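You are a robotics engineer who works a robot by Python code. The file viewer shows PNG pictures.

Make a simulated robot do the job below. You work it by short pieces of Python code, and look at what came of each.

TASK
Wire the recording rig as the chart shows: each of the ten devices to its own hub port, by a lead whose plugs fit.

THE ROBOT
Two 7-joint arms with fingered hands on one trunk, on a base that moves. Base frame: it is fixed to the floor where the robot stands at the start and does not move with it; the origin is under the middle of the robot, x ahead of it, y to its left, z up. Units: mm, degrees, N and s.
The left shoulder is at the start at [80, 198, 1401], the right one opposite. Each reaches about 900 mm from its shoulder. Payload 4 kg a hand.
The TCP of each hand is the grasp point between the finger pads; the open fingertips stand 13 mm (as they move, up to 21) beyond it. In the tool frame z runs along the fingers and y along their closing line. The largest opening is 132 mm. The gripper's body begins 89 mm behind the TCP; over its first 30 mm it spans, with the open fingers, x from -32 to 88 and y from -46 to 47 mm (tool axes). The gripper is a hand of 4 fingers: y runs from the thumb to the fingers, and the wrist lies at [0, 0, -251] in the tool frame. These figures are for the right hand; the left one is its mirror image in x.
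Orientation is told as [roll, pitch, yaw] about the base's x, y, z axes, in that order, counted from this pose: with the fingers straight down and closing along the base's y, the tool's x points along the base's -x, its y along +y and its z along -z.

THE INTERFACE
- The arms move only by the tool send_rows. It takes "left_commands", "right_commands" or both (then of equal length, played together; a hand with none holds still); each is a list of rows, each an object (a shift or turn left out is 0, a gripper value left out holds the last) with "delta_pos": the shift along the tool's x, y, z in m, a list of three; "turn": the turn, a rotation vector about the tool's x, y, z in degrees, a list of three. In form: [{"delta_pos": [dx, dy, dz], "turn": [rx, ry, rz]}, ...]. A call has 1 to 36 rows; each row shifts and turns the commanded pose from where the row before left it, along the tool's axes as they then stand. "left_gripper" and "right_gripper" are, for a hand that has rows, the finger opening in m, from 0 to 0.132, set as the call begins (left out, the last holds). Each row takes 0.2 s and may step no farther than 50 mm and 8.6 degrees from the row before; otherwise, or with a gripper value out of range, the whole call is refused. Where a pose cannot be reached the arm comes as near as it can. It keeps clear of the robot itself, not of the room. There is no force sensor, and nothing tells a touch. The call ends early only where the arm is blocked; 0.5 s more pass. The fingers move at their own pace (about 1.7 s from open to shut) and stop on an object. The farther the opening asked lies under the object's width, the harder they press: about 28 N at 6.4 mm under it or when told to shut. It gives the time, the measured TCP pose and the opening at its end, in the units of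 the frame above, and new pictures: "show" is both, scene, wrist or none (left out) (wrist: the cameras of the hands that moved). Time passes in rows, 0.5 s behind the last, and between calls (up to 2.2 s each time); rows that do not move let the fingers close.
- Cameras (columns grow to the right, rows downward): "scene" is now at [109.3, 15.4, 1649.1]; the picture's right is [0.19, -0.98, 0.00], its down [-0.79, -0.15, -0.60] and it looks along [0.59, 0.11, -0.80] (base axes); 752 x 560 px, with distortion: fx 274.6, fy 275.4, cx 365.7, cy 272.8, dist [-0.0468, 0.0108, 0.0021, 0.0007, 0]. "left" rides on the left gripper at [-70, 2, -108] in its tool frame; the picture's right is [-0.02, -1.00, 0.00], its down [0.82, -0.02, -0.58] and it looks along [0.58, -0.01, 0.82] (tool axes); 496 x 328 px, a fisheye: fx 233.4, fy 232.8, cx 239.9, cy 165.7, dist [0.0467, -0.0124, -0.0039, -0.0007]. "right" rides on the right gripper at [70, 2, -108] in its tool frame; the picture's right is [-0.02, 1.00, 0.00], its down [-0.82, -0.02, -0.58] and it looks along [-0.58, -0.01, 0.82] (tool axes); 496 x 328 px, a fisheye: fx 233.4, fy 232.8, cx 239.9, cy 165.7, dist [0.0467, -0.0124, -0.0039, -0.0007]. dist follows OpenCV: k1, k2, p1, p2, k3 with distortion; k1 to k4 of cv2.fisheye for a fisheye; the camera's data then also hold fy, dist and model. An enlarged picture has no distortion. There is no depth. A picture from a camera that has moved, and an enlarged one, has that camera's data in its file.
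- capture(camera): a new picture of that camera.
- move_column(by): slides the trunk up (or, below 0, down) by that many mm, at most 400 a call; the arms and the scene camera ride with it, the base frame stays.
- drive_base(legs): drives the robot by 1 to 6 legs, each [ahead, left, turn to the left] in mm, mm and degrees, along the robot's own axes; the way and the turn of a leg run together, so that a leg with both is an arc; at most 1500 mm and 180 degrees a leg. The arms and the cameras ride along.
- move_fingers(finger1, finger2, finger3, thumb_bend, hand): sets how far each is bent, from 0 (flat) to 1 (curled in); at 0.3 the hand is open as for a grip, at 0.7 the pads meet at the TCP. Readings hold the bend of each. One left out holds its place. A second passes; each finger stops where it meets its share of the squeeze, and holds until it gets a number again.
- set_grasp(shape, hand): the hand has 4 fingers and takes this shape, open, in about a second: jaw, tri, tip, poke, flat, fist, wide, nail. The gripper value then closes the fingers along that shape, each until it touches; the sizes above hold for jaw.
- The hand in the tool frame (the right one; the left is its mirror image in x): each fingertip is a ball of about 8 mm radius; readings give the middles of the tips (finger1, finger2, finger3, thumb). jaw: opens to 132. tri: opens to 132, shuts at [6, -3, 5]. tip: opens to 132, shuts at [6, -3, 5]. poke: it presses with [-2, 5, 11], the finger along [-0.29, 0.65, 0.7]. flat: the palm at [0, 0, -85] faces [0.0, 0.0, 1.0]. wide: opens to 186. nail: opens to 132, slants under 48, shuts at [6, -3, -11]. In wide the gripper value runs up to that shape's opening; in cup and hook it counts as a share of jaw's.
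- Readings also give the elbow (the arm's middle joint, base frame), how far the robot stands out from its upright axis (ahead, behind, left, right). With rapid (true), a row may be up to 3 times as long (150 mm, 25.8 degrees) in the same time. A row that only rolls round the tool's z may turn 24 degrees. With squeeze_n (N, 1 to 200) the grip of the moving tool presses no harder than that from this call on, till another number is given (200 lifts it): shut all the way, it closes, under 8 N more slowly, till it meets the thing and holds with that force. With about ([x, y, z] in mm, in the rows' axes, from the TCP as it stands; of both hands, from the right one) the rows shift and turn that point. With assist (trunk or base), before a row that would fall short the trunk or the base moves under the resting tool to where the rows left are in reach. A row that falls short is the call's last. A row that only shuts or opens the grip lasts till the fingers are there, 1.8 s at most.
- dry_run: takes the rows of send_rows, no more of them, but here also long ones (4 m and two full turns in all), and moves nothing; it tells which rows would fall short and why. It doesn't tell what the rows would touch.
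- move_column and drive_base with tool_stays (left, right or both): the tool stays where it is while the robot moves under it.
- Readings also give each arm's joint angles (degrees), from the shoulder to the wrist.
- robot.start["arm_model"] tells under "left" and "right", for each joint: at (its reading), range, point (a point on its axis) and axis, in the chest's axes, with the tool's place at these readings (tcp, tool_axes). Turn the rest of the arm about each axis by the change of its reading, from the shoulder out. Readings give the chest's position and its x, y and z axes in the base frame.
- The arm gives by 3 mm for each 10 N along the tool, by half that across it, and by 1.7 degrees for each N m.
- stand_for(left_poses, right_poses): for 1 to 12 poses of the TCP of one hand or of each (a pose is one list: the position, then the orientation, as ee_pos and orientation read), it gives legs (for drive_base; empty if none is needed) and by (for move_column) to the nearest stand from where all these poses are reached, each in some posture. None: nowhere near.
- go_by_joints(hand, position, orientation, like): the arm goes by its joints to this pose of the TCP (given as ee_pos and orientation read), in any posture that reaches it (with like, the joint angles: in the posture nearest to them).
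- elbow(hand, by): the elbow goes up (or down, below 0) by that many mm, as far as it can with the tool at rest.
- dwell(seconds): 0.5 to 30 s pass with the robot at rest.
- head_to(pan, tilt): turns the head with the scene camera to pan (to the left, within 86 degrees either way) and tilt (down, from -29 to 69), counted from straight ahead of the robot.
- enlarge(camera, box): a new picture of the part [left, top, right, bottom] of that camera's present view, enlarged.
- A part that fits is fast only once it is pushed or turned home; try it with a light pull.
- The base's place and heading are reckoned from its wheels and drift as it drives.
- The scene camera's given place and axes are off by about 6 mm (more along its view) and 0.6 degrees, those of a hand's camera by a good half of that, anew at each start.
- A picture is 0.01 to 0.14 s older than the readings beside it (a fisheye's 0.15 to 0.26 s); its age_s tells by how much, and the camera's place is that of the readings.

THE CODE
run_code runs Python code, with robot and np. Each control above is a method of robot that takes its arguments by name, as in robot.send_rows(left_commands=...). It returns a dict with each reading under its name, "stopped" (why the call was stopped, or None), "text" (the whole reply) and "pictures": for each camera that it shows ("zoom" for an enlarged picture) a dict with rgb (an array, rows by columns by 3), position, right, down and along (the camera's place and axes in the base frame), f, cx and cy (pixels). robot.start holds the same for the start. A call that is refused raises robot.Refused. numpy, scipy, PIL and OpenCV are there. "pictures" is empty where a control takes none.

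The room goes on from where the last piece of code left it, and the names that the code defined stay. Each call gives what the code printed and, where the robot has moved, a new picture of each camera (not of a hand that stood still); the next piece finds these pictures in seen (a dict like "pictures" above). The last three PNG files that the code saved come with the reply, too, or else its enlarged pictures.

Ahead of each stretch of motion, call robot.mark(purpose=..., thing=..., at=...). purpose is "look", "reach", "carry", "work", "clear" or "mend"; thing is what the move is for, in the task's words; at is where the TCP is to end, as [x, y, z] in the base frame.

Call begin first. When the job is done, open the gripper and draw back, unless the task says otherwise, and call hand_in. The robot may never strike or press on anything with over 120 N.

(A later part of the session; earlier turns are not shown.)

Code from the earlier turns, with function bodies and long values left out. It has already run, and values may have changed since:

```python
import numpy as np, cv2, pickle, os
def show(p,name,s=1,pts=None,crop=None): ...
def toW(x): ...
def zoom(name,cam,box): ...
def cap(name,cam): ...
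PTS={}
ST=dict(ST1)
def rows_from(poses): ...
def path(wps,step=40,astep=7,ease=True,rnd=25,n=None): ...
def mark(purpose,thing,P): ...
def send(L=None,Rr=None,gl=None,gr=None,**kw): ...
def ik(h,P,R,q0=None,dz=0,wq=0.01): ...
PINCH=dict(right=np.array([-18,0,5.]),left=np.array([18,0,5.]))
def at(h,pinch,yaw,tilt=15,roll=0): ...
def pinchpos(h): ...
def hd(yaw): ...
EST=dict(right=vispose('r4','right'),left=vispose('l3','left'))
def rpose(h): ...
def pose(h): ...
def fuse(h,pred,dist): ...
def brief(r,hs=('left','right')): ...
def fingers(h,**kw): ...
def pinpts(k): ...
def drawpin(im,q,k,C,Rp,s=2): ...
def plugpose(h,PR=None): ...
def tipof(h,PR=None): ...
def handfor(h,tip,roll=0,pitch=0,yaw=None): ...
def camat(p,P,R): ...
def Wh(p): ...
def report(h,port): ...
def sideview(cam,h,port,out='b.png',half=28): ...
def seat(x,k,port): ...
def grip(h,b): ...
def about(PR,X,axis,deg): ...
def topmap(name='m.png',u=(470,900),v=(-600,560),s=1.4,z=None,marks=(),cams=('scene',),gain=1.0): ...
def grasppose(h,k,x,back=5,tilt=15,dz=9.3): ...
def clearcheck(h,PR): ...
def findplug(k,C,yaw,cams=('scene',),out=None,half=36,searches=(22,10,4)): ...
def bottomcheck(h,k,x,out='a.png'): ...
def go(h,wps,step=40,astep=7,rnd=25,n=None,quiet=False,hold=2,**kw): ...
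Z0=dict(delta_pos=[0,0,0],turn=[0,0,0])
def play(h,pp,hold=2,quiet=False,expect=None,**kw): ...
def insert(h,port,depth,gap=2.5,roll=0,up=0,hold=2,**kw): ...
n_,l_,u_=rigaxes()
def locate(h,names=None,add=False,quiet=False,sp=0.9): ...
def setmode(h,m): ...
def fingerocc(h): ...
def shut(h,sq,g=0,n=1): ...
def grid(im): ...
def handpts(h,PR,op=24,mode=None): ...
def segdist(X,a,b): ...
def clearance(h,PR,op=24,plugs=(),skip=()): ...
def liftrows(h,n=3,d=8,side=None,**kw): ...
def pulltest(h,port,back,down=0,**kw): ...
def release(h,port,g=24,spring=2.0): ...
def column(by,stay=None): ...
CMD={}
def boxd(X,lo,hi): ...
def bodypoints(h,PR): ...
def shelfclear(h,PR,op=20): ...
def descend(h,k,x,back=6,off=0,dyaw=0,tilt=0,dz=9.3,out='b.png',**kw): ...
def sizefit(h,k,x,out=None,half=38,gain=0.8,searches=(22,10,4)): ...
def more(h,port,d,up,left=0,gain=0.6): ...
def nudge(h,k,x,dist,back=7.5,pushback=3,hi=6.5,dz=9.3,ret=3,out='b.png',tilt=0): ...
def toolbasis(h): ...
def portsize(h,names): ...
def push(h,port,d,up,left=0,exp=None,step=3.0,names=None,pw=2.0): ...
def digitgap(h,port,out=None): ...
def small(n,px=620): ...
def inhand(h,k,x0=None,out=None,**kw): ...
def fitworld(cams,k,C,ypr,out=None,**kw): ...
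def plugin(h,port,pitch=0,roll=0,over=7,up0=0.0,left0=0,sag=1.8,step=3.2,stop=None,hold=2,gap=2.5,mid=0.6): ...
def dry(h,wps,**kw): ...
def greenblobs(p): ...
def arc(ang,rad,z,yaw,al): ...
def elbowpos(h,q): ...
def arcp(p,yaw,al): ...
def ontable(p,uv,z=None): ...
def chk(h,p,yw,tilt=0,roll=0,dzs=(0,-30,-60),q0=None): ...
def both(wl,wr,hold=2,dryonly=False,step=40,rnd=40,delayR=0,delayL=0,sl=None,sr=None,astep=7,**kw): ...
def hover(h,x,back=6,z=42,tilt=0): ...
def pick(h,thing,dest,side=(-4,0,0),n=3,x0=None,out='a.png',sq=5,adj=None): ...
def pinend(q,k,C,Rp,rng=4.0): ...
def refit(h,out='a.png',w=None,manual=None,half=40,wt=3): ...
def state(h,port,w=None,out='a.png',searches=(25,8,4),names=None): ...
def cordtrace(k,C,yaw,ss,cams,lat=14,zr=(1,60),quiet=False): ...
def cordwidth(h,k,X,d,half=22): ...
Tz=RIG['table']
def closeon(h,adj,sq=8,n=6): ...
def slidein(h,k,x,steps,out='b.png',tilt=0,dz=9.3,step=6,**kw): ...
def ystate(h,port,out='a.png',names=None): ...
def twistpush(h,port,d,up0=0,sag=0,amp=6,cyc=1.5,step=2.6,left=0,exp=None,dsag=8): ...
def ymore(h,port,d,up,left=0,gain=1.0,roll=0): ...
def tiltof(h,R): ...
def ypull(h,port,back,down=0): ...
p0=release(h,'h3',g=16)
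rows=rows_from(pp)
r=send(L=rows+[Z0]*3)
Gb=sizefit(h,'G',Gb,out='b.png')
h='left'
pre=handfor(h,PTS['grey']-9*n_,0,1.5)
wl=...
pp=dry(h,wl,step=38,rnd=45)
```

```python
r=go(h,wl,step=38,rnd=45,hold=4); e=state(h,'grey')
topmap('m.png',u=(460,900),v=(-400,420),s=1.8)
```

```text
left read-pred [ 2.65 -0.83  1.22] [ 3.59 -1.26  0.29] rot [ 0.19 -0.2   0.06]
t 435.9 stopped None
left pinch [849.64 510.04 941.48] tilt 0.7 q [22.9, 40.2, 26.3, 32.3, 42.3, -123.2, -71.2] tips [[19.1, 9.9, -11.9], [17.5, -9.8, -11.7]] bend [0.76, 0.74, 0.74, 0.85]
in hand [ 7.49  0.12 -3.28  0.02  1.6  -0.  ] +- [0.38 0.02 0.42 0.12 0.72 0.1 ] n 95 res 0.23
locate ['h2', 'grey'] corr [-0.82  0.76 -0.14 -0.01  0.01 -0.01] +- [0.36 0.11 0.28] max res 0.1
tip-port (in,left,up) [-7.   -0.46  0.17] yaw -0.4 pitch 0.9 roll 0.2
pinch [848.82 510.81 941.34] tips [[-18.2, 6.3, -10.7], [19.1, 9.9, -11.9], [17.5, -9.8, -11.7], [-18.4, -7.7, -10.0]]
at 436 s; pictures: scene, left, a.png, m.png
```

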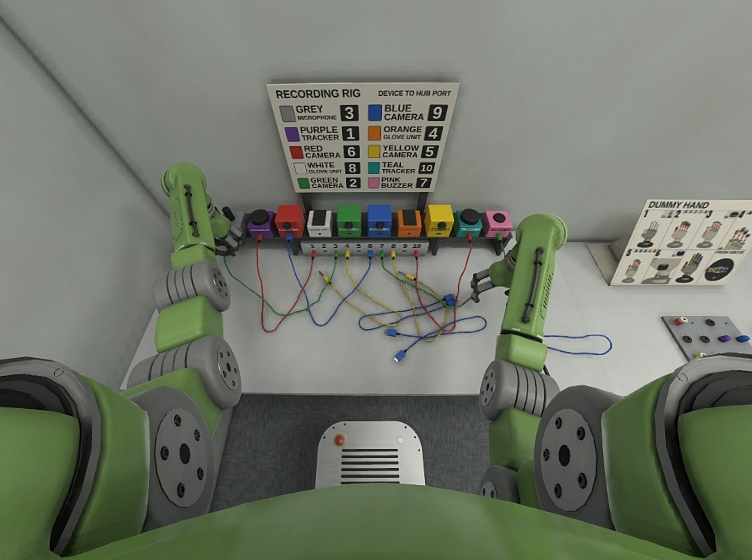

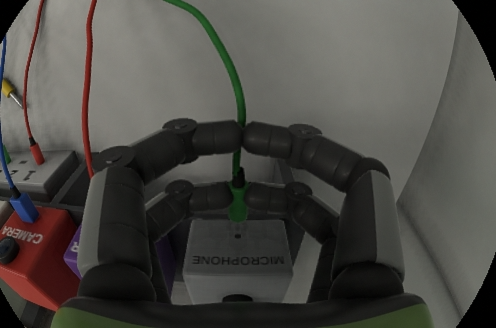

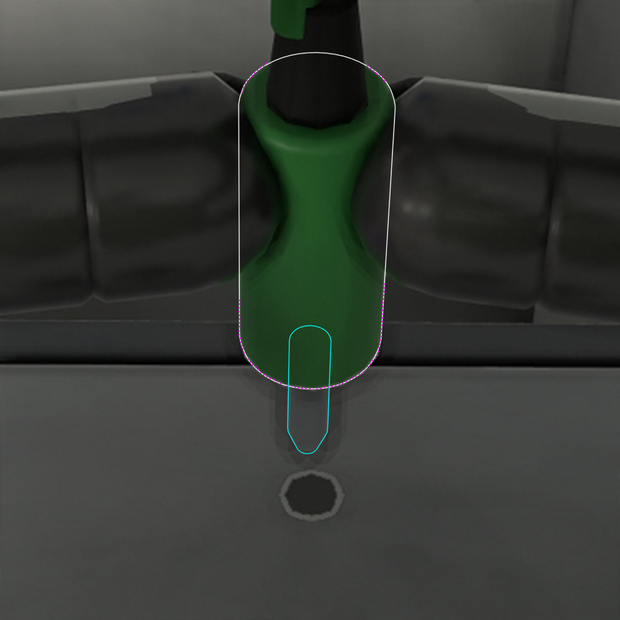

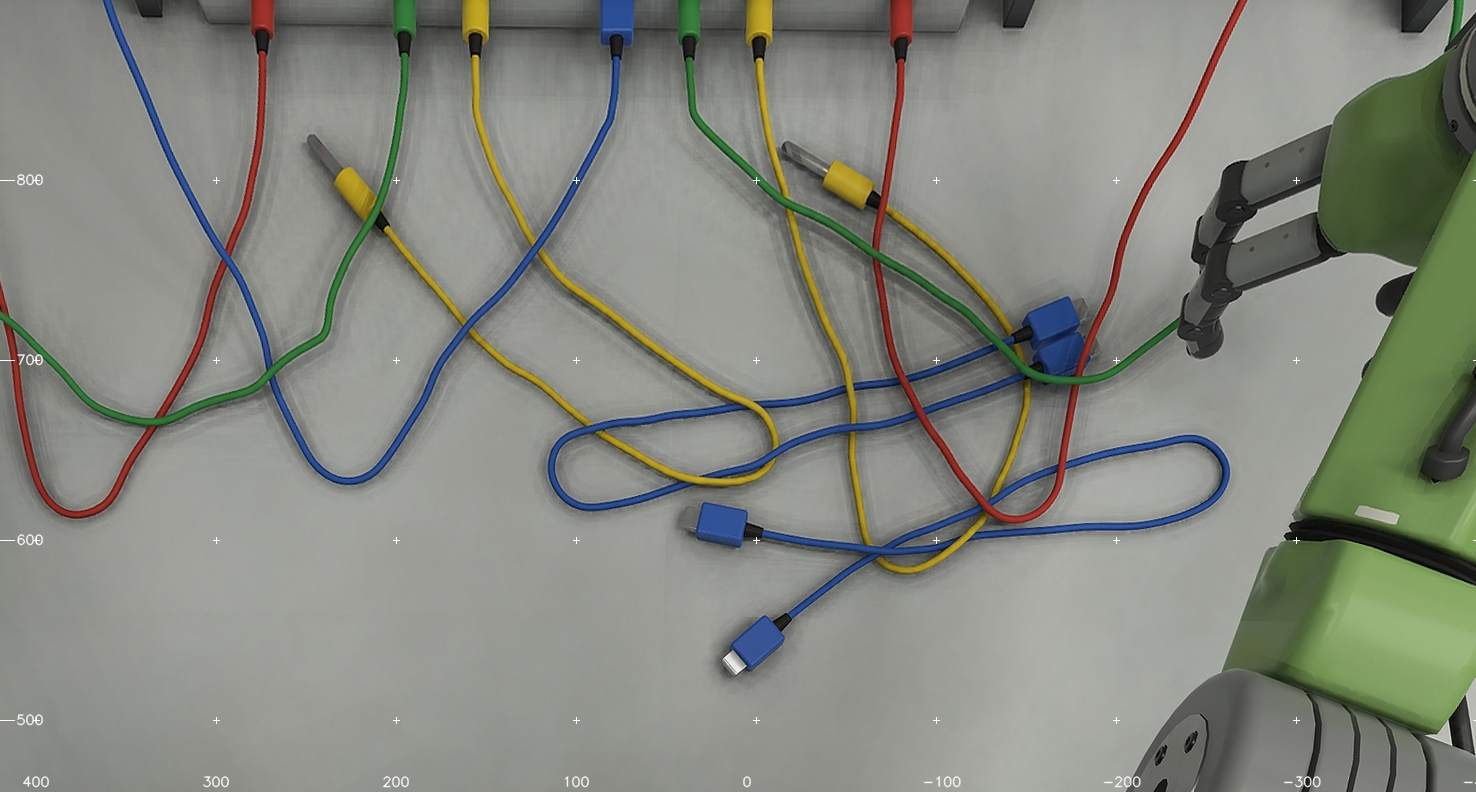

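```python
r=plugin('left','grey',pitch=1.6,roll=0,over=8.2,sag=2.3,up0=0.0)
e=state('left','grey'); print('cmd-actual',CMD['left'][0]-pose('left')[0],tiltof('left',pose('left')[1])); g0=digitgap('left','grey')
```

```text
left read-pred [ 0.08  1.05 -1.8 ] [ 1.47  1.41 -0.69] rot [-0.34  0.4   0.13]
t 438.4 stopped None
left pinch [870.72 511.45 941.62] tilt 0.5 q [22.4, 51.0, 16.4, 26.5, 38.7, -115.7, -74.4] tips [[19.1, 9.9, -11.9], [17.5, -9.8, -11.7]] bend [0.76, 0.74, 0.74, 0.85]
chest [0.0003, 0.0006, 1.0]
in hand [ 6.69  0.02 -3.83 -0.11  0.47 -0.  ] +- [0.46 0.02 0.5  0.11 0.81 0.1 ] n 94 res 0.23
locate ['h2'] corr [-0.13 -0.55  0.77 -0.03 -0.   -0.01] +- [0.47 0.8  0.63] max res 0.2
tip-port (in,left,up) [13.97  0.    0.33] yaw -0.0 pitch 0.1 roll -0.4
pinch [870.58 510.91 942.39] tips [[-18.2, 6.3, -10.7], [19.1, 9.9, -11.9], [17.5, -9.8, -11.7], [-18.4, -7.7, -10.0]]
cmd-actual [ 6.49 -0.09  1.49] (np.float64(-0.395776229992571), np.float64(-0.6057800190676264), np.float64(-0.38141810790780367))
edge 5.85 print 17.35 gap 11.50
at 438 s; pictures: scene, left, a.png
```

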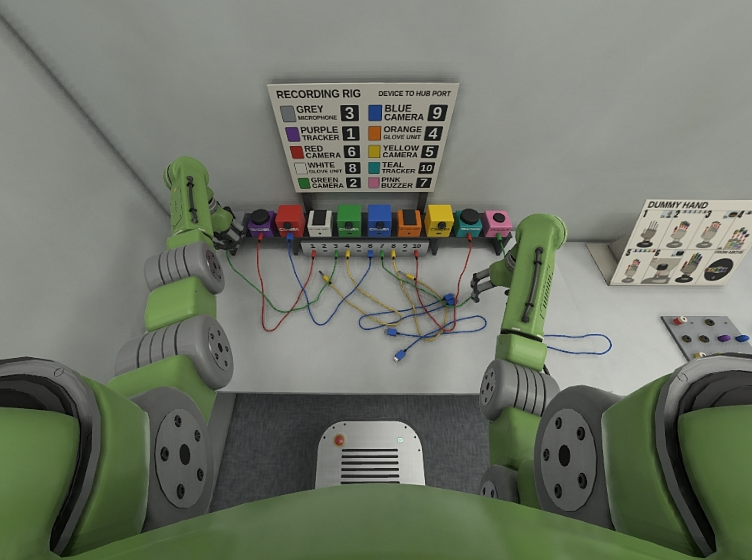

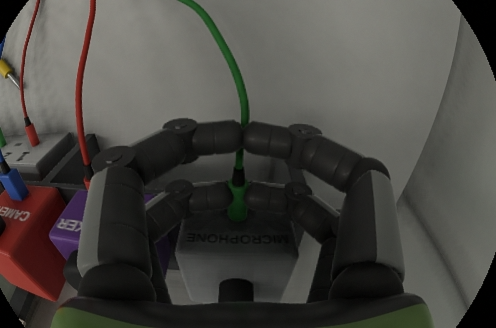

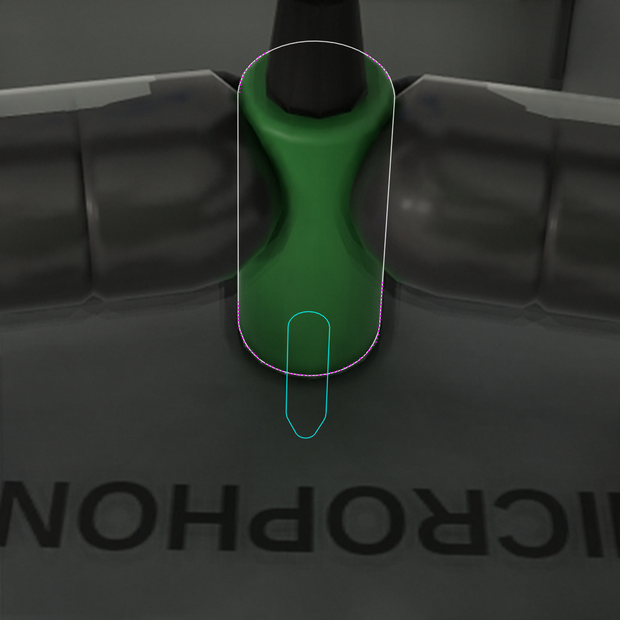

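```python
e=pulltest('left','grey',back=9.8,down=2.2); g2=digitgap('left','grey')
Y2a=findplug('Y',[799,-50],60,out='b.png')
```

```text
left read-pred [-0.76 -1.63  0.09] [-1.41  1.02 -0.76] rot [ 0.32 -0.43 -0.04]
chest [0.0044, 0.0019, 1.0]
in hand [ 7.7   0.45 -4.44  1.09 -0.46  0.  ] +- [0.48 0.02 0.52 0.11 0.81 0.1 ] n 90 res 0.26
locate ['h2'] corr [ 0.61 -0.79  2.17 -0.07 -0.01  0.02] +- [0.5  0.91 0.77] max res 0.3
tip-port (in,left,up) [14.77  0.    1.72] yaw 1.2 pitch -0.4 roll -0.1
pinch [870.33 509.93 944.55] tips [[-18.2, 6.3, -10.7], [19.1, 9.9, -11.9], [18.7, -9.5, -11.2], [-18.4, -7.7, -10.0]]
edge 8.10 print 19.50 gap 11.40
plug [795.54 -50.52 827.26  59.8    0.     0.  ] n [49] res 0.74
at 440 s; pictures: scene, a.png, b.png
```

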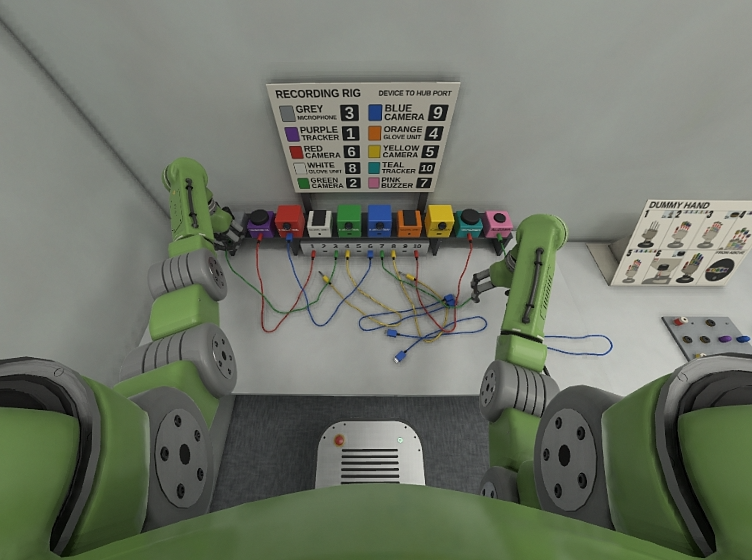

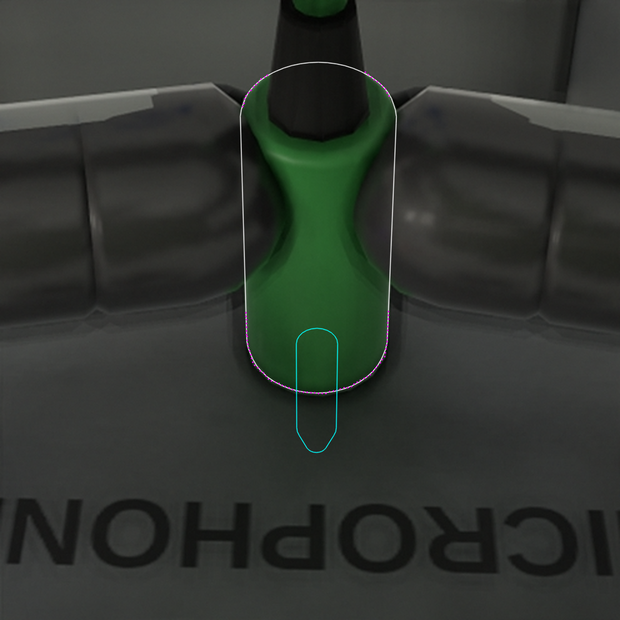

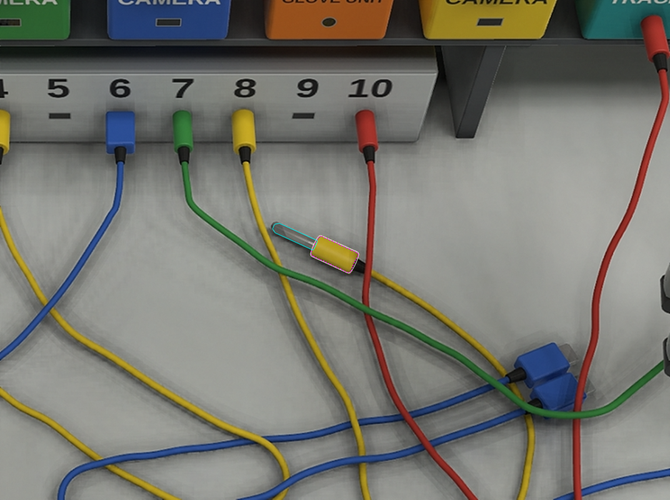

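```python
EST['left']=rpose('left'); p0=release('left','grey',g=22)
G=Y2a[:3]+2*hd(Y2a[3]); G[2]=Tz+48
wr=[at('right',(735,-150,925),30,-10),at('right',G,Y2a[3],-20)]
print(shelfclear('right',at('right',np.r_[G[:2],Tz+10],Y2a[3],-20),op=21)); clearance('right',at('right',np.r_[G[:2],Tz+10],Y2a[3],-20),op=21); clearance('right',wr[-1],op=21)
wl=[at('left',p0+[-12,0,22],-1,0),at('left',p0+[-60,0,35],0,0)]
pl,pr=both(wl,wr,dryonly=True,sl=20,sr=30)
mark('reach','yellow plug for the white glove unit, to move it out of the way of port 9',wr[-1][0])
r=both(wl,wr,sl=20,sr=30,hold=3,gr=21)
Y2a=sizefit('right','Y',Y2a,out='b.png')
```

```text
t 440.7 w 22.5 [[-18.1, 19.2, -10.6], [17.9, 18.5, -11.2], [18.0, -19.4, -10.9], [-18.2, -19.1, -10.8]]
{'leg': 257.9, 'shelf': 17.0, 'pink': 189.7}
clearance {'face': 22.7, 'table': 0.7, 'h10': 4.3}
clearance {'face': 22.7, 'table': 38.7, 'h10': 24.2}
rows 6 12
every row is in reach
left fingertips at the last pose, as now bent (base frame): [[662.0, 629.0, 977.0], [698.0, 636.0, 977.0], [691.0, 674.0, 977.0], [655.0, 667.0, 977.0]]
right fingertips at the last pose, as now bent (base frame): [[738.0, 80.0, 867.0], [750.0, 112.0, 855.0], [831.0, 84.0, 855.
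rows 6 12
  left read-pred [-1.34  2.3  -0.13] [-1.15  2.5  -2.05] rot [ 0.2   0.14 -0.32]
  right read-pred [ 1.13 -2.13  0.85] [-0.04 -1.4  -0.63] rot [-0.18 -0.11 -0.14]
t 444.7 stopped None
left pinch [806.81 510.32 977.02] tilt 0.2 q [24.9, 24.5, 46.3, 37.0, 52.0, -137.7, -63.0] tips [[17.9, 18.5, -11.2], [18.0, -19.4, -10.9]] bend [0.69, 0.69, 0.69, 0.53]
right pinch [797.02 -50.23 868.36] tilt 20.1 q [-12.6, 27.7, 31.1, 32.9, 33.4, -132.4, -90.8] tips [[-18.7, 18.0, -12.2], [-17.7, -17.9, -11.0]] bend [0.7, 0.7, 0.69, 0.53]
plug [795.55 -51.87 827.14  58.98   0.     0.  ] n [209] res 0.47
height corr 0.10
plug [795.54 -51.88 827.26  59.01   0.     0.  ] n [210] res 0.54
at 445 s; pictures: scene, right, left, b.png
```

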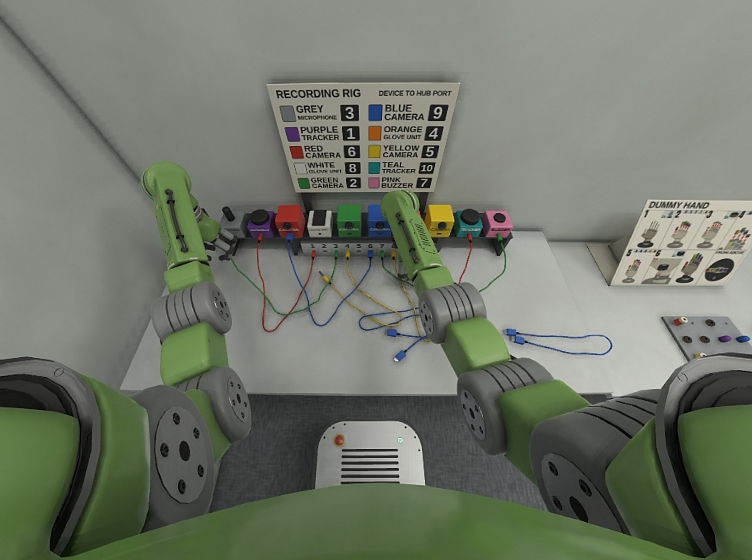

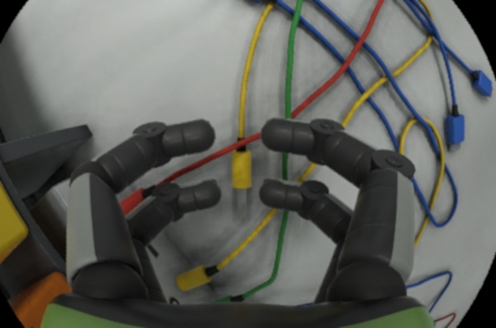

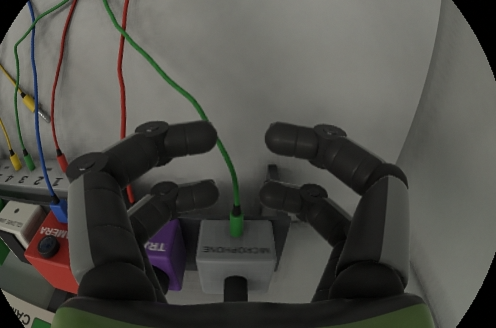

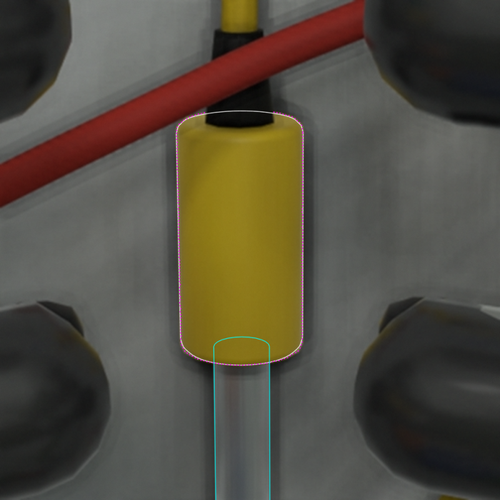

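```python
x=Y2a; f=hd(x[3]); lf=hd(x[3]+90); G=np.r_[x[:2],Tz+9.8]
pts=[G+2*f+[0,0,18],G+2*f+[0,0,7.5],G+2*f+4*lf+[0,0,3],G+2*f+8*lf+[0,0,0]]
for p in pts:
    PR=at('right',p,x[3],-20); X,rr_=handpts('right',PR,19); s=PTS['h10']-n_*np.linspace(26,39,8)[:,None]
    print('sleeve gap %.1f'%(np.linalg.norm(X[:,None]-s[None],axis=2)-rr_[:,None]-3.5).min())
pp=path([pose('right')]+[at('right',p,x[3],-20) for p in pts],step=8,rnd=2.5,ease=False)
r=play('right',pp,hold=2,gr=18)
p=zoom('_z','right',[150,80,330,260]); show(p,'a.png',1.3)
```

```text
sleeve gap 4.7
sleeve gap -0.2
sleeve gap 1.0
sleeve gap 3.1
  right read-pred [0.27 1.32 1.05] [0.08 0.25 0.06] rot [ 0.23 -0.07  0.14]
t 446.5 stopped None
right pinch [789.76 -45.6  830.51] tilt 19.8 q [-13.0, 28.9, 25.3, 32.5, 29.4, -124.7, -93.4] tips [[-17.8, 16.9, -10.6], [-18.4, -16.7, -11.1]] bend [0.7, 0.7, 0.7, 0.54]
at 446 s; pictures: scene, right, a.png
```

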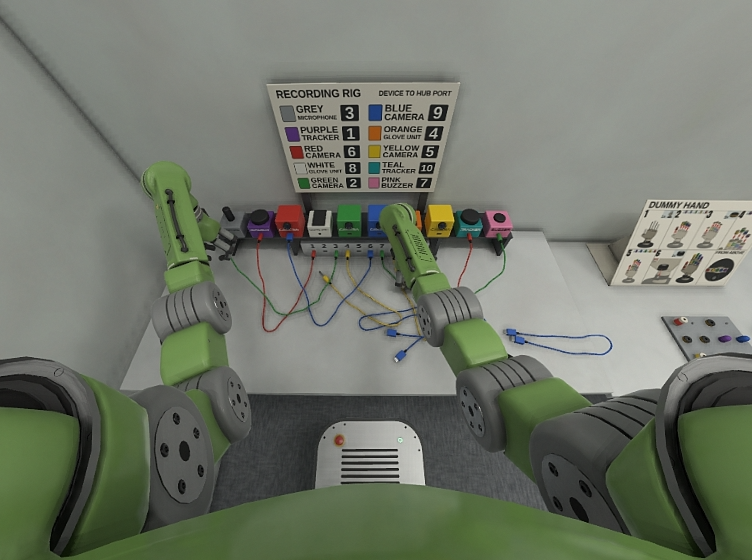

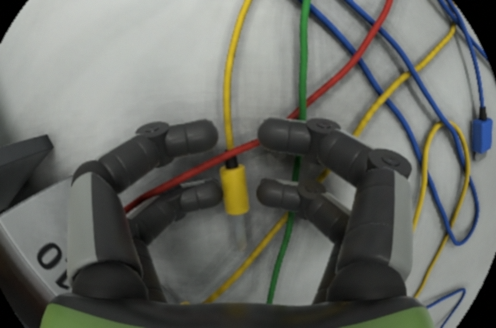

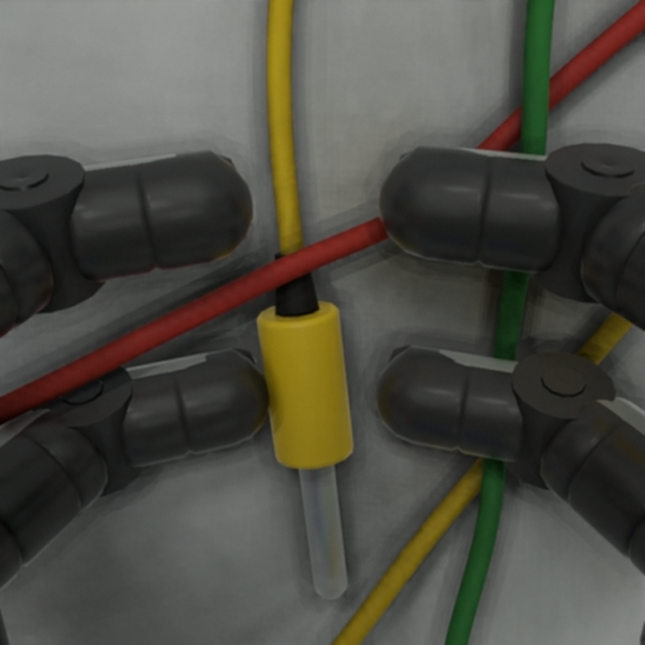

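```python
h='right'; r=shut(h,5)
mark('carry','yellow plug for the white glove unit, over to the left hand',[600,170,830])
p0=pinchpos(h)
wr=[at(h,p0+[0,2,10],59,-20),at(h,p0+[-8,14,26],63,-20),at(h,p0+[-25,50,42],74,-18)]
r=go(h,wr,step=12,rnd=8,hold=2,gr=0,squeeze_n=16)
p=zoom('_z','right',[130,20,370,260]); show(p,'a.png',1.3)
```

```text
t 448.0 w 0.0 [[17.5, 5.8, -7.4], [-18.4, 13.6, -10.9], [-18.0, -14.3, -10.2], [19.1, -6.1, -9.0]]
  right read-pred [-0.84 -0.25 -0.52] [-1.07  1.26 -1.63] rot [-0.22  0.12 -0.15]
t 450.1 stopped None
right pinch [764.3    4.68 871.83] tilt 18.2 q [-19.6, 17.1, 37.7, 42.4, 36.4, -137.0, -96.0] tips [[-17.4, 10.9, -12.1], [-17.8, -12.7, -11.1]] bend [0.76, 0.73, 0.72, 0.83]
at 450 s; pictures: scene, right, a.png
```

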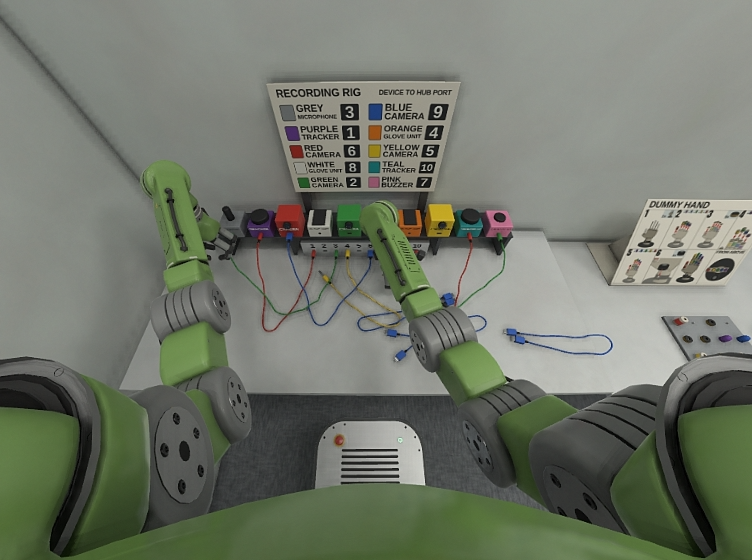

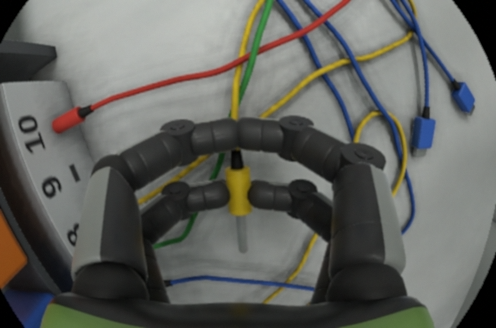

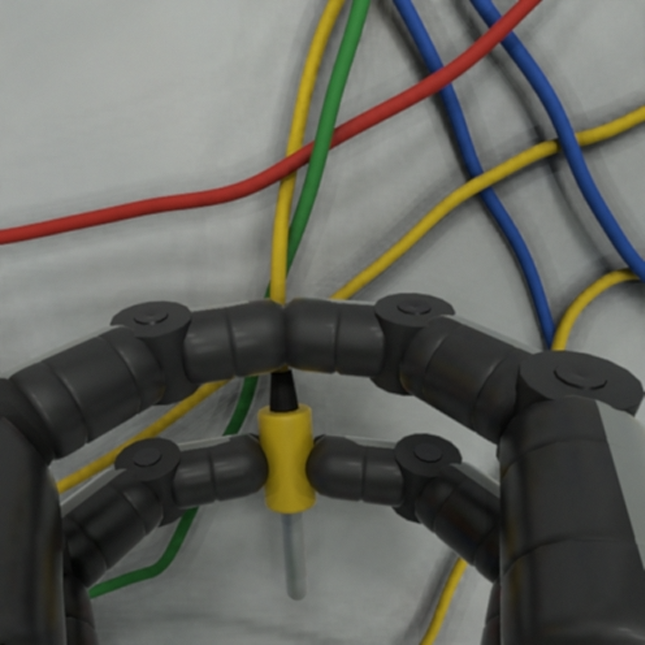

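```python
wr=[at(h,(700,75,878),95,-18),at(h,(600,155,866),110,-18),at(h,(572,172,842),112,-18),at(h,(572,171,Tz+10.5),112,-18)]
pp=dry(h,wr,step=26,rnd=20)
for P,R in pp[::3]:
    q,e=ik(h,P,R); print(P+R@PINCH[h],np.round(q),round(e,1))
```

```text
12 rows
every row is in reach
right fingertips at the last pose, as now bent (base frame): [[545.0, 244.0, 840.0], [520.0, 270.0, 832.0], [540.0, 283.0, 831.0], [553.0, 249.0, 842.0]]
[764.3    4.68 871.83] [ -20.   18.   37.   42.   36. -137.  -96.] 0.0
[718.69  54.88 876.21] [ -28.    8.   43.   51.   38. -141. -101.] 0.0
[660.84 106.47 873.3 ] [ -38.   -1.   47.   57.   39. -143. -102.] 0.0
[601.24 153.31 863.88] [ -48.   -5.   48.   60.   40. -143. -100.] 0.0
[572.   171.   830.81] [ -53.   -5.   43.   61.   36. -137. -101.] 0.0
at 450 s; pictures: scene
```

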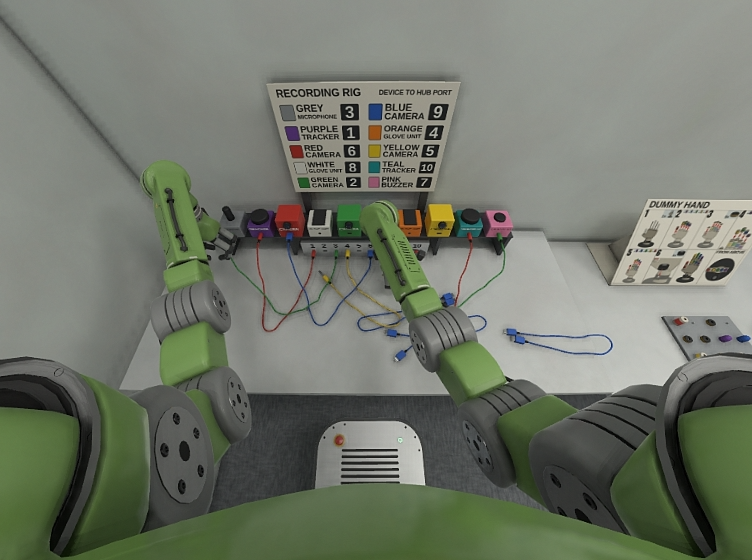

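```python
wr=[at(h,(700,75,878),95,-16),at(h,(600,153,866),110,-13),at(h,(572,170,842),112,-12),at(h,(572,169,Tz+10.5),112,-12)]
r=go(h,wr,step=26,rnd=20,hold=2)
topmap('m.png',u=(460,900),v=(-400,420),s=1.8); show(Wh(cap('_fright','right')),'r.png',2)
```

```text
right read-pred [ 0.21 -0.45 -0.5 ] [-1.05  1.15 -1.28] rot [ 0.02 -0.03  0.08]
t 453.0 stopped None
right pinch [571.62 169.28 830.08] tilt 12.0 q [-49.7, -10.0, 46.7, 63.2, 37.9, -132.9, -106.0] tips [[-17.4, 10.9, -12.1], [-17.8, -12.7, -11.1]] bend [0.76, 0.73, 0.72, 0.83]
at 453 s; pictures: scene, right, m.png, r.png
```

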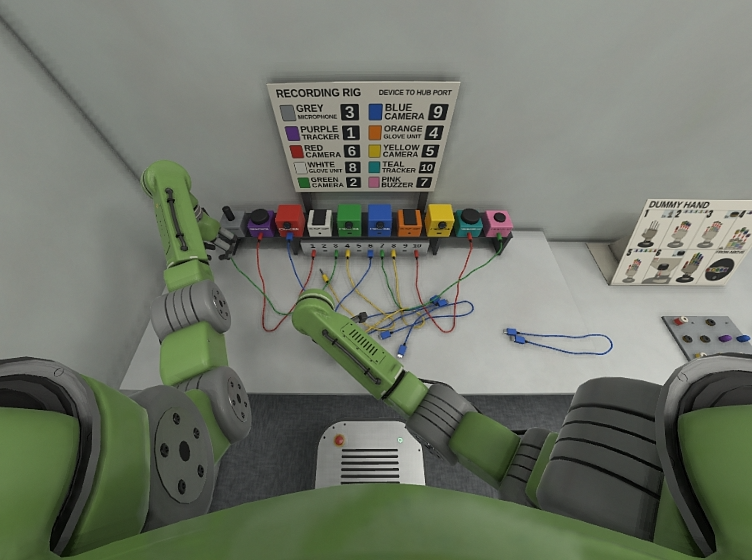

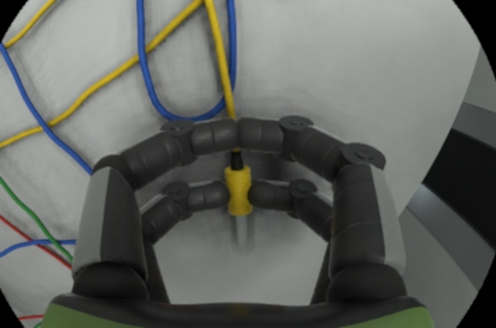

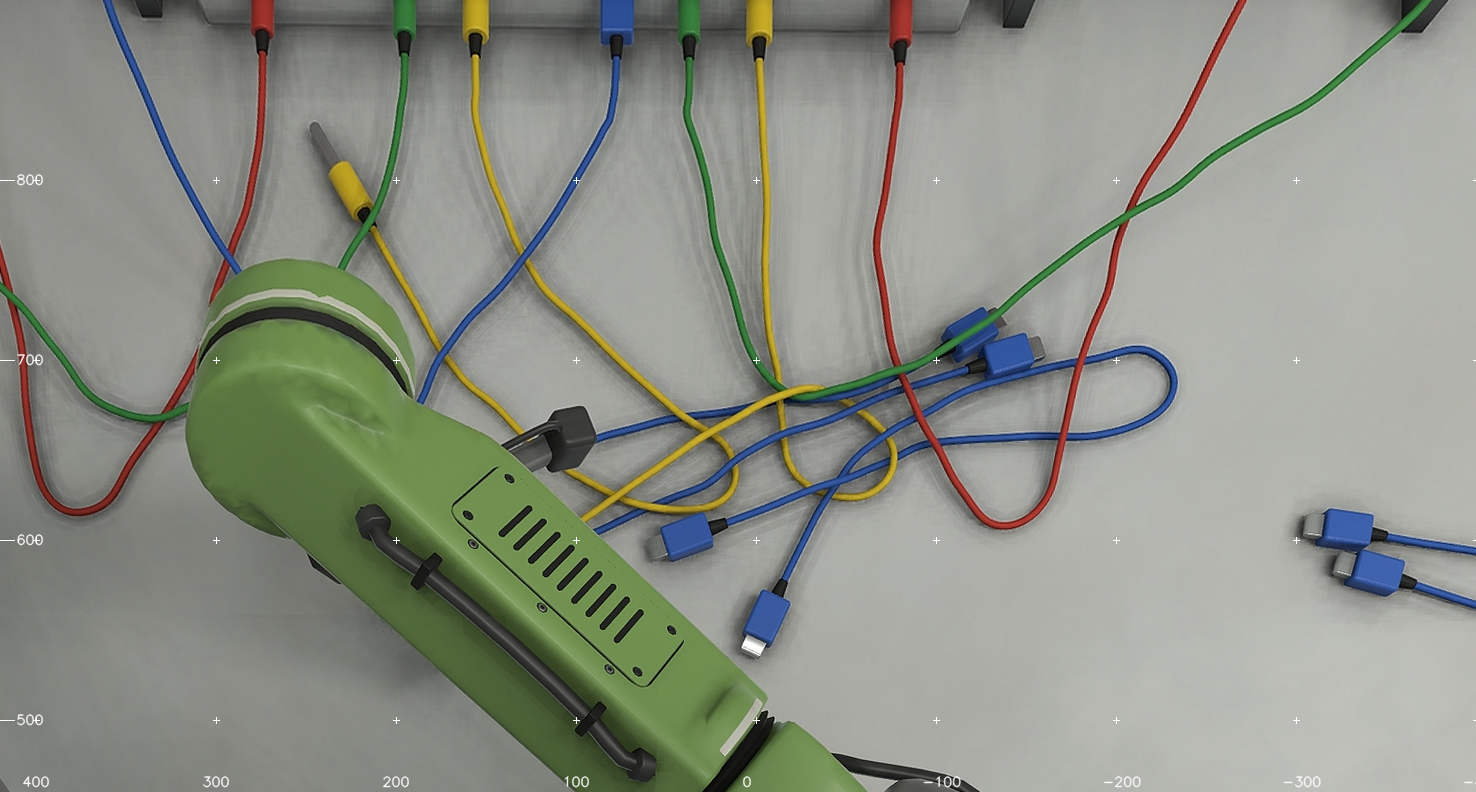

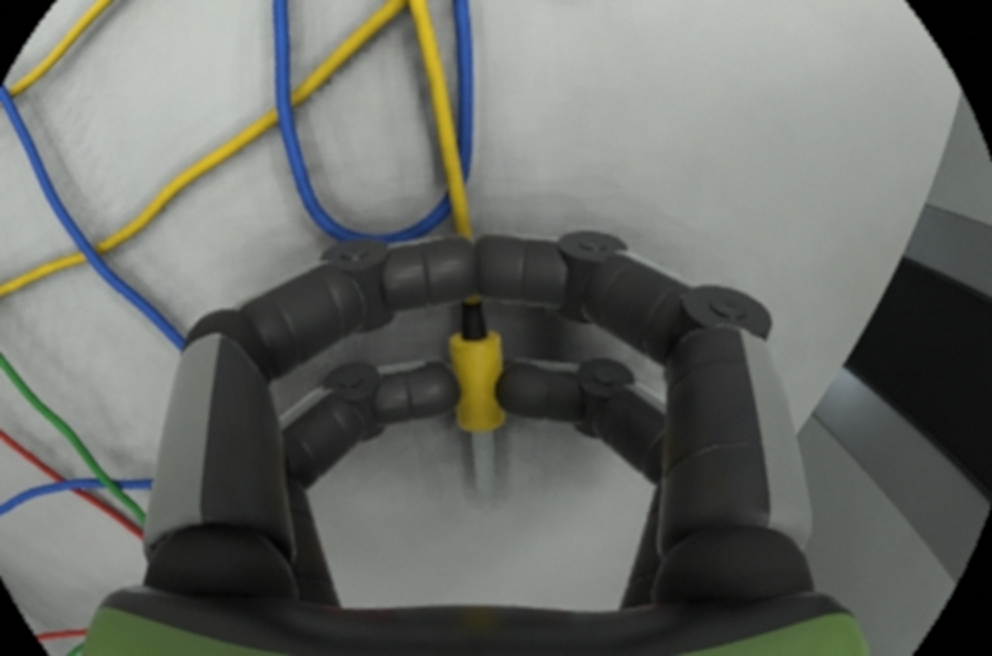

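```python
mark('clear','yellow plug for the white glove unit',[600,60,920])
r=shut(h,16,g=22)
wr=[at(h,(574,162,870),110,-10),at(h,(590,20,925),65,-4),at(h,(620,-190,935),0,0)]
r=go(h,wr,step=38,rnd=30,hold=2)
topmap('m.png',u=(480,860),v=(-300,260),s=2.6)
```

```text
t 454.3 w 22.6 [[18.9, 19.6, -10.8], [-18.8, 19.2, -11.2], [-18.5, -19.2, -11.1], [19.0, -19.4, -10.4]]
STOPPED stopped in row 17 (right hand): the arm was blocked (arm near the robot's body); the commanded pose is now the measured one
  right read-pred [-5.27 52.    0.2 ] [-5.39 51.32 -2.09] rot [-0.62  1.05 18.47]
t 458.5 stopped stopped in row 17 (right hand): the arm was blocked (arm near the robot's body); the commanded pose is now the measured one
right pinch [ 614.19 -135.07  933.74] tilt 1.2 q [4.3, -47.2, 84.4, 72.1, 55.0, -142.5, -57.4] tips [[-18.8, 19.2, -11.2], [-18.5, -19.2, -11.1]] bend [0.69, 0.69, 0.69, 0.53]
at 458 s; pictures: scene, right, m.png
```

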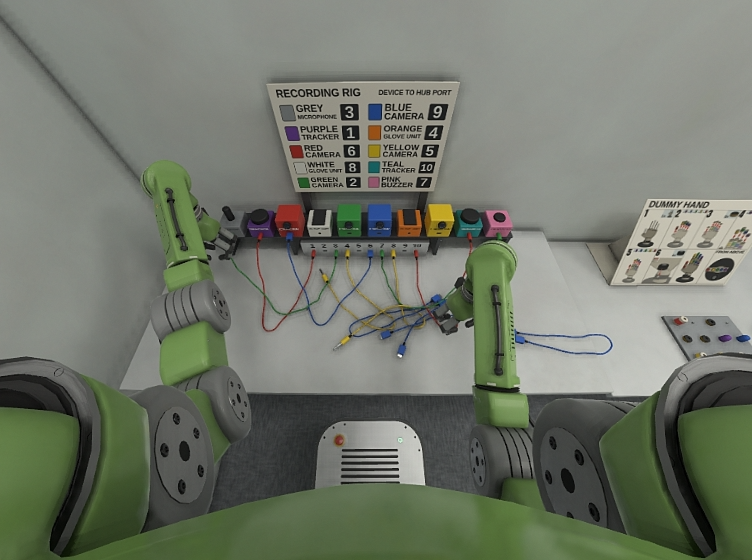

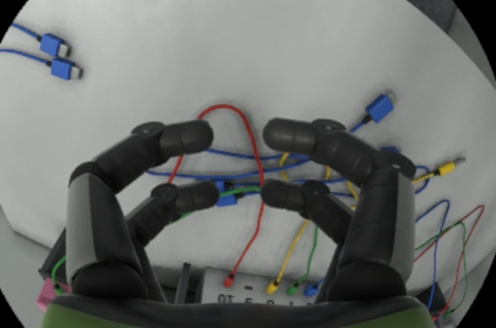

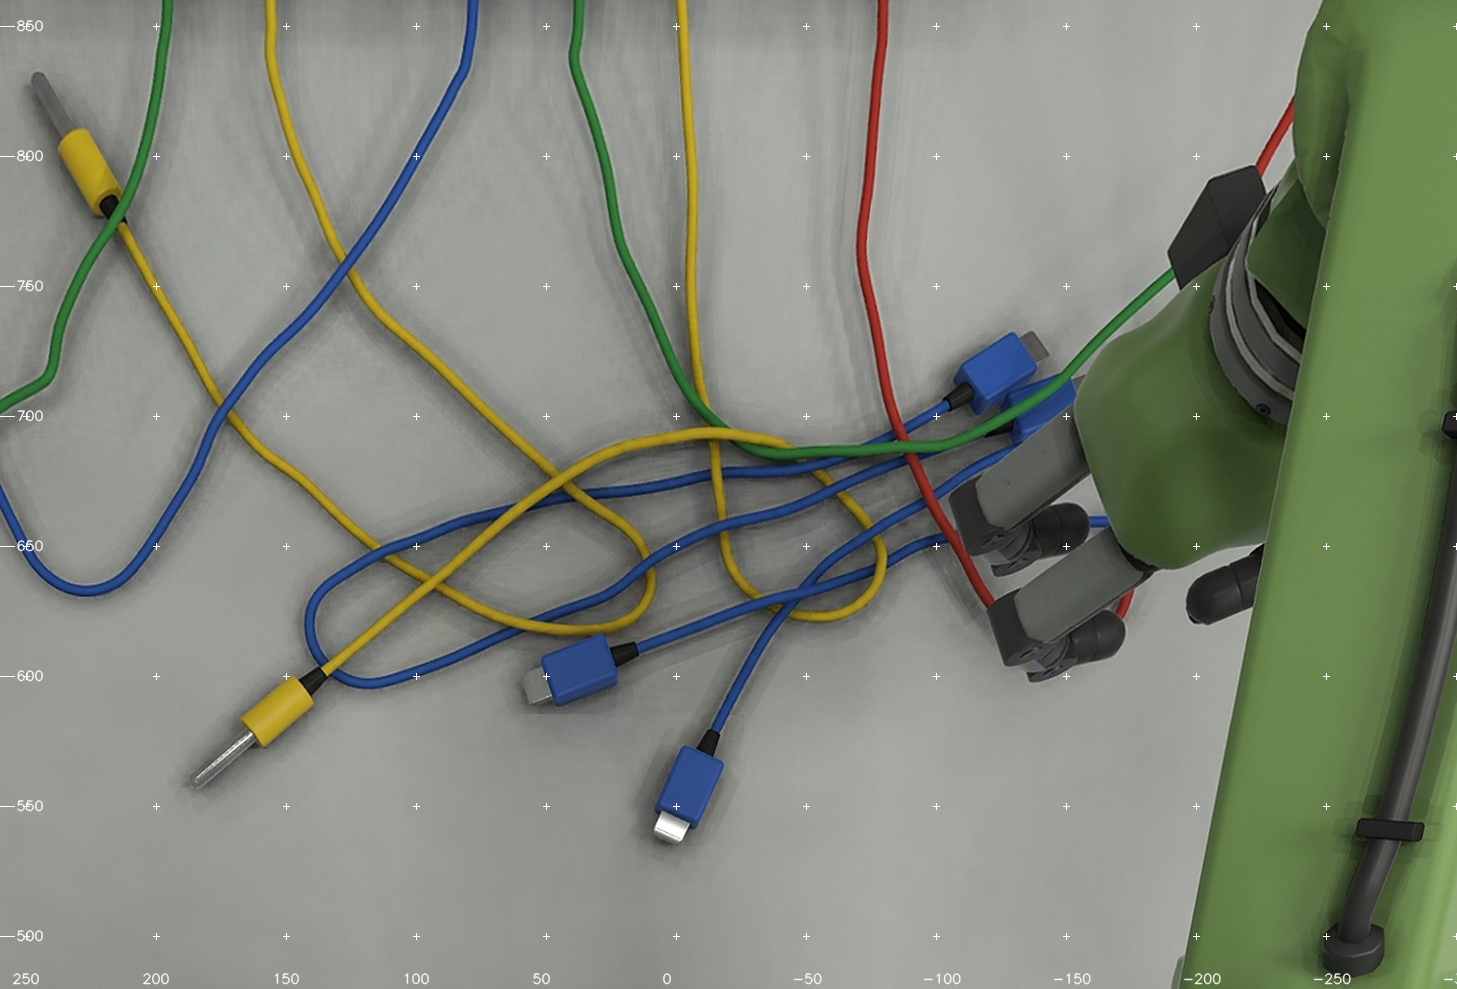

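```python
F=findplug('B',[717,-122],-56,out='a.png',half=30,searches=(14,8,4))
G=F[:3]-4*hd(F[3]); G[2]=Tz+52
wr=[at('right',(680,-130,925),-25,-8),at('right',G,F[3],-16)]
pp=dry('right',wr,step=30,rnd=20)
for P,R in pp[::3]:
    q,e=ik('right',P,R); print(P+R@PINCH['right'],np.round(q),round(e,1))
print(toW(ST['right_elbow']),ST['chest position'])
```

```text
plug [ 714.85 -121.7   826.01  -56.72   -0.      0.  ] n [44] res 0.26
13 rows
every row is in reach
right fingertips at the last pose, as now bent (base frame): [[711.0, 61.0, 882.0], [735.0, 36.0, 872.0], [708.0, 10.0, 871.0], [683.0, 35.0, 882.0]]
[ 614.19 -135.07  933.74] [   5.  -47.   84.   72.   55. -143.  -57.] 0.0
[ 640.6  -133.07  930.45] [   4.  -39.   88.   58.   56. -143.  -40.] 0.0
[ 669.6  -130.91  926.49] [   3.  -29.   88.   44.   58. -142.  -20.] 0.0
[ 692.89 -126.06  905.23] [   4.  -18.   82.   35.   59. -138.   -3.] 0.0
[ 710.52 -119.31  876.03] [   6.   -9.   73.   31.   60. -132.    9.] 0.0
[ 298.99 -114.25 1109.4 ] [195.4, 125.7, 1332.7]
at 458 s; pictures: scene, a.png
```

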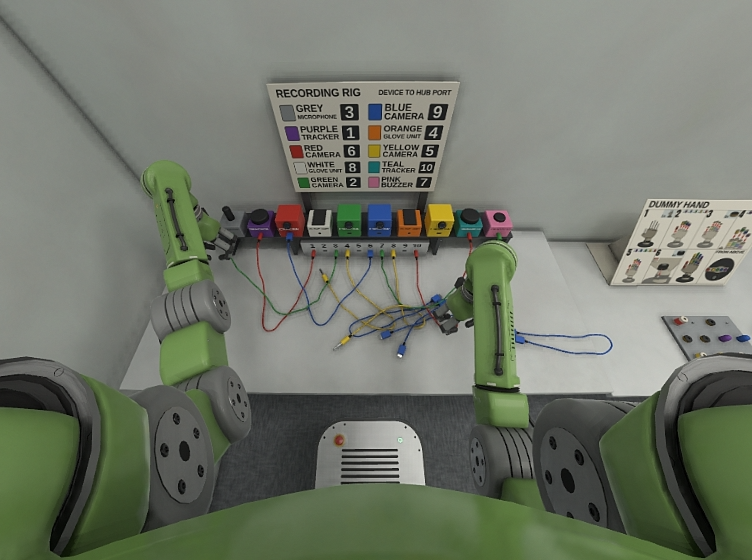

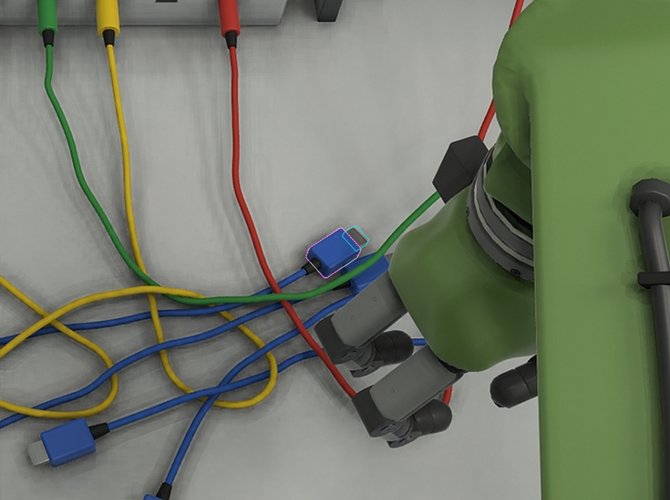

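```python
h='right'; mark('reach','blue plug for hub port 9',wr[-1][0])
r=go(h,wr,step=30,rnd=20,hold=3)
F=sizefit(h,'B',F,out='b.png',searches=(14,8,4))
p=zoom('_z','right',[130,40,370,280]); show(p,'a.png',1.6)
```

```text
right read-pred [-0.16  3.88 -0.51] [-2.24  3.96 -1.36] rot [ 0.1  -0.1   0.39]
t 461.9 stopped None
right pinch [ 711.63 -114.56  871.41] tilt 16.0 q [5.6, -10.0, 77.9, 23.8, 57.6, -126.8, 7.0] tips [[-18.8, 19.2, -11.2], [-18.5, -19.2, -11.1]] bend [0.69, 0.69, 0.69, 0.53]
plug [ 714.2  -120.85  827.94  -55.98   -0.      0.  ] n [221] res 0.22
height corr -1.55
plug [ 714.35 -121.01  826.01  -56.08   -0.     -0.  ] n [220] res 0.41
at 462 s; pictures: scene, right, b.png, a.png
```

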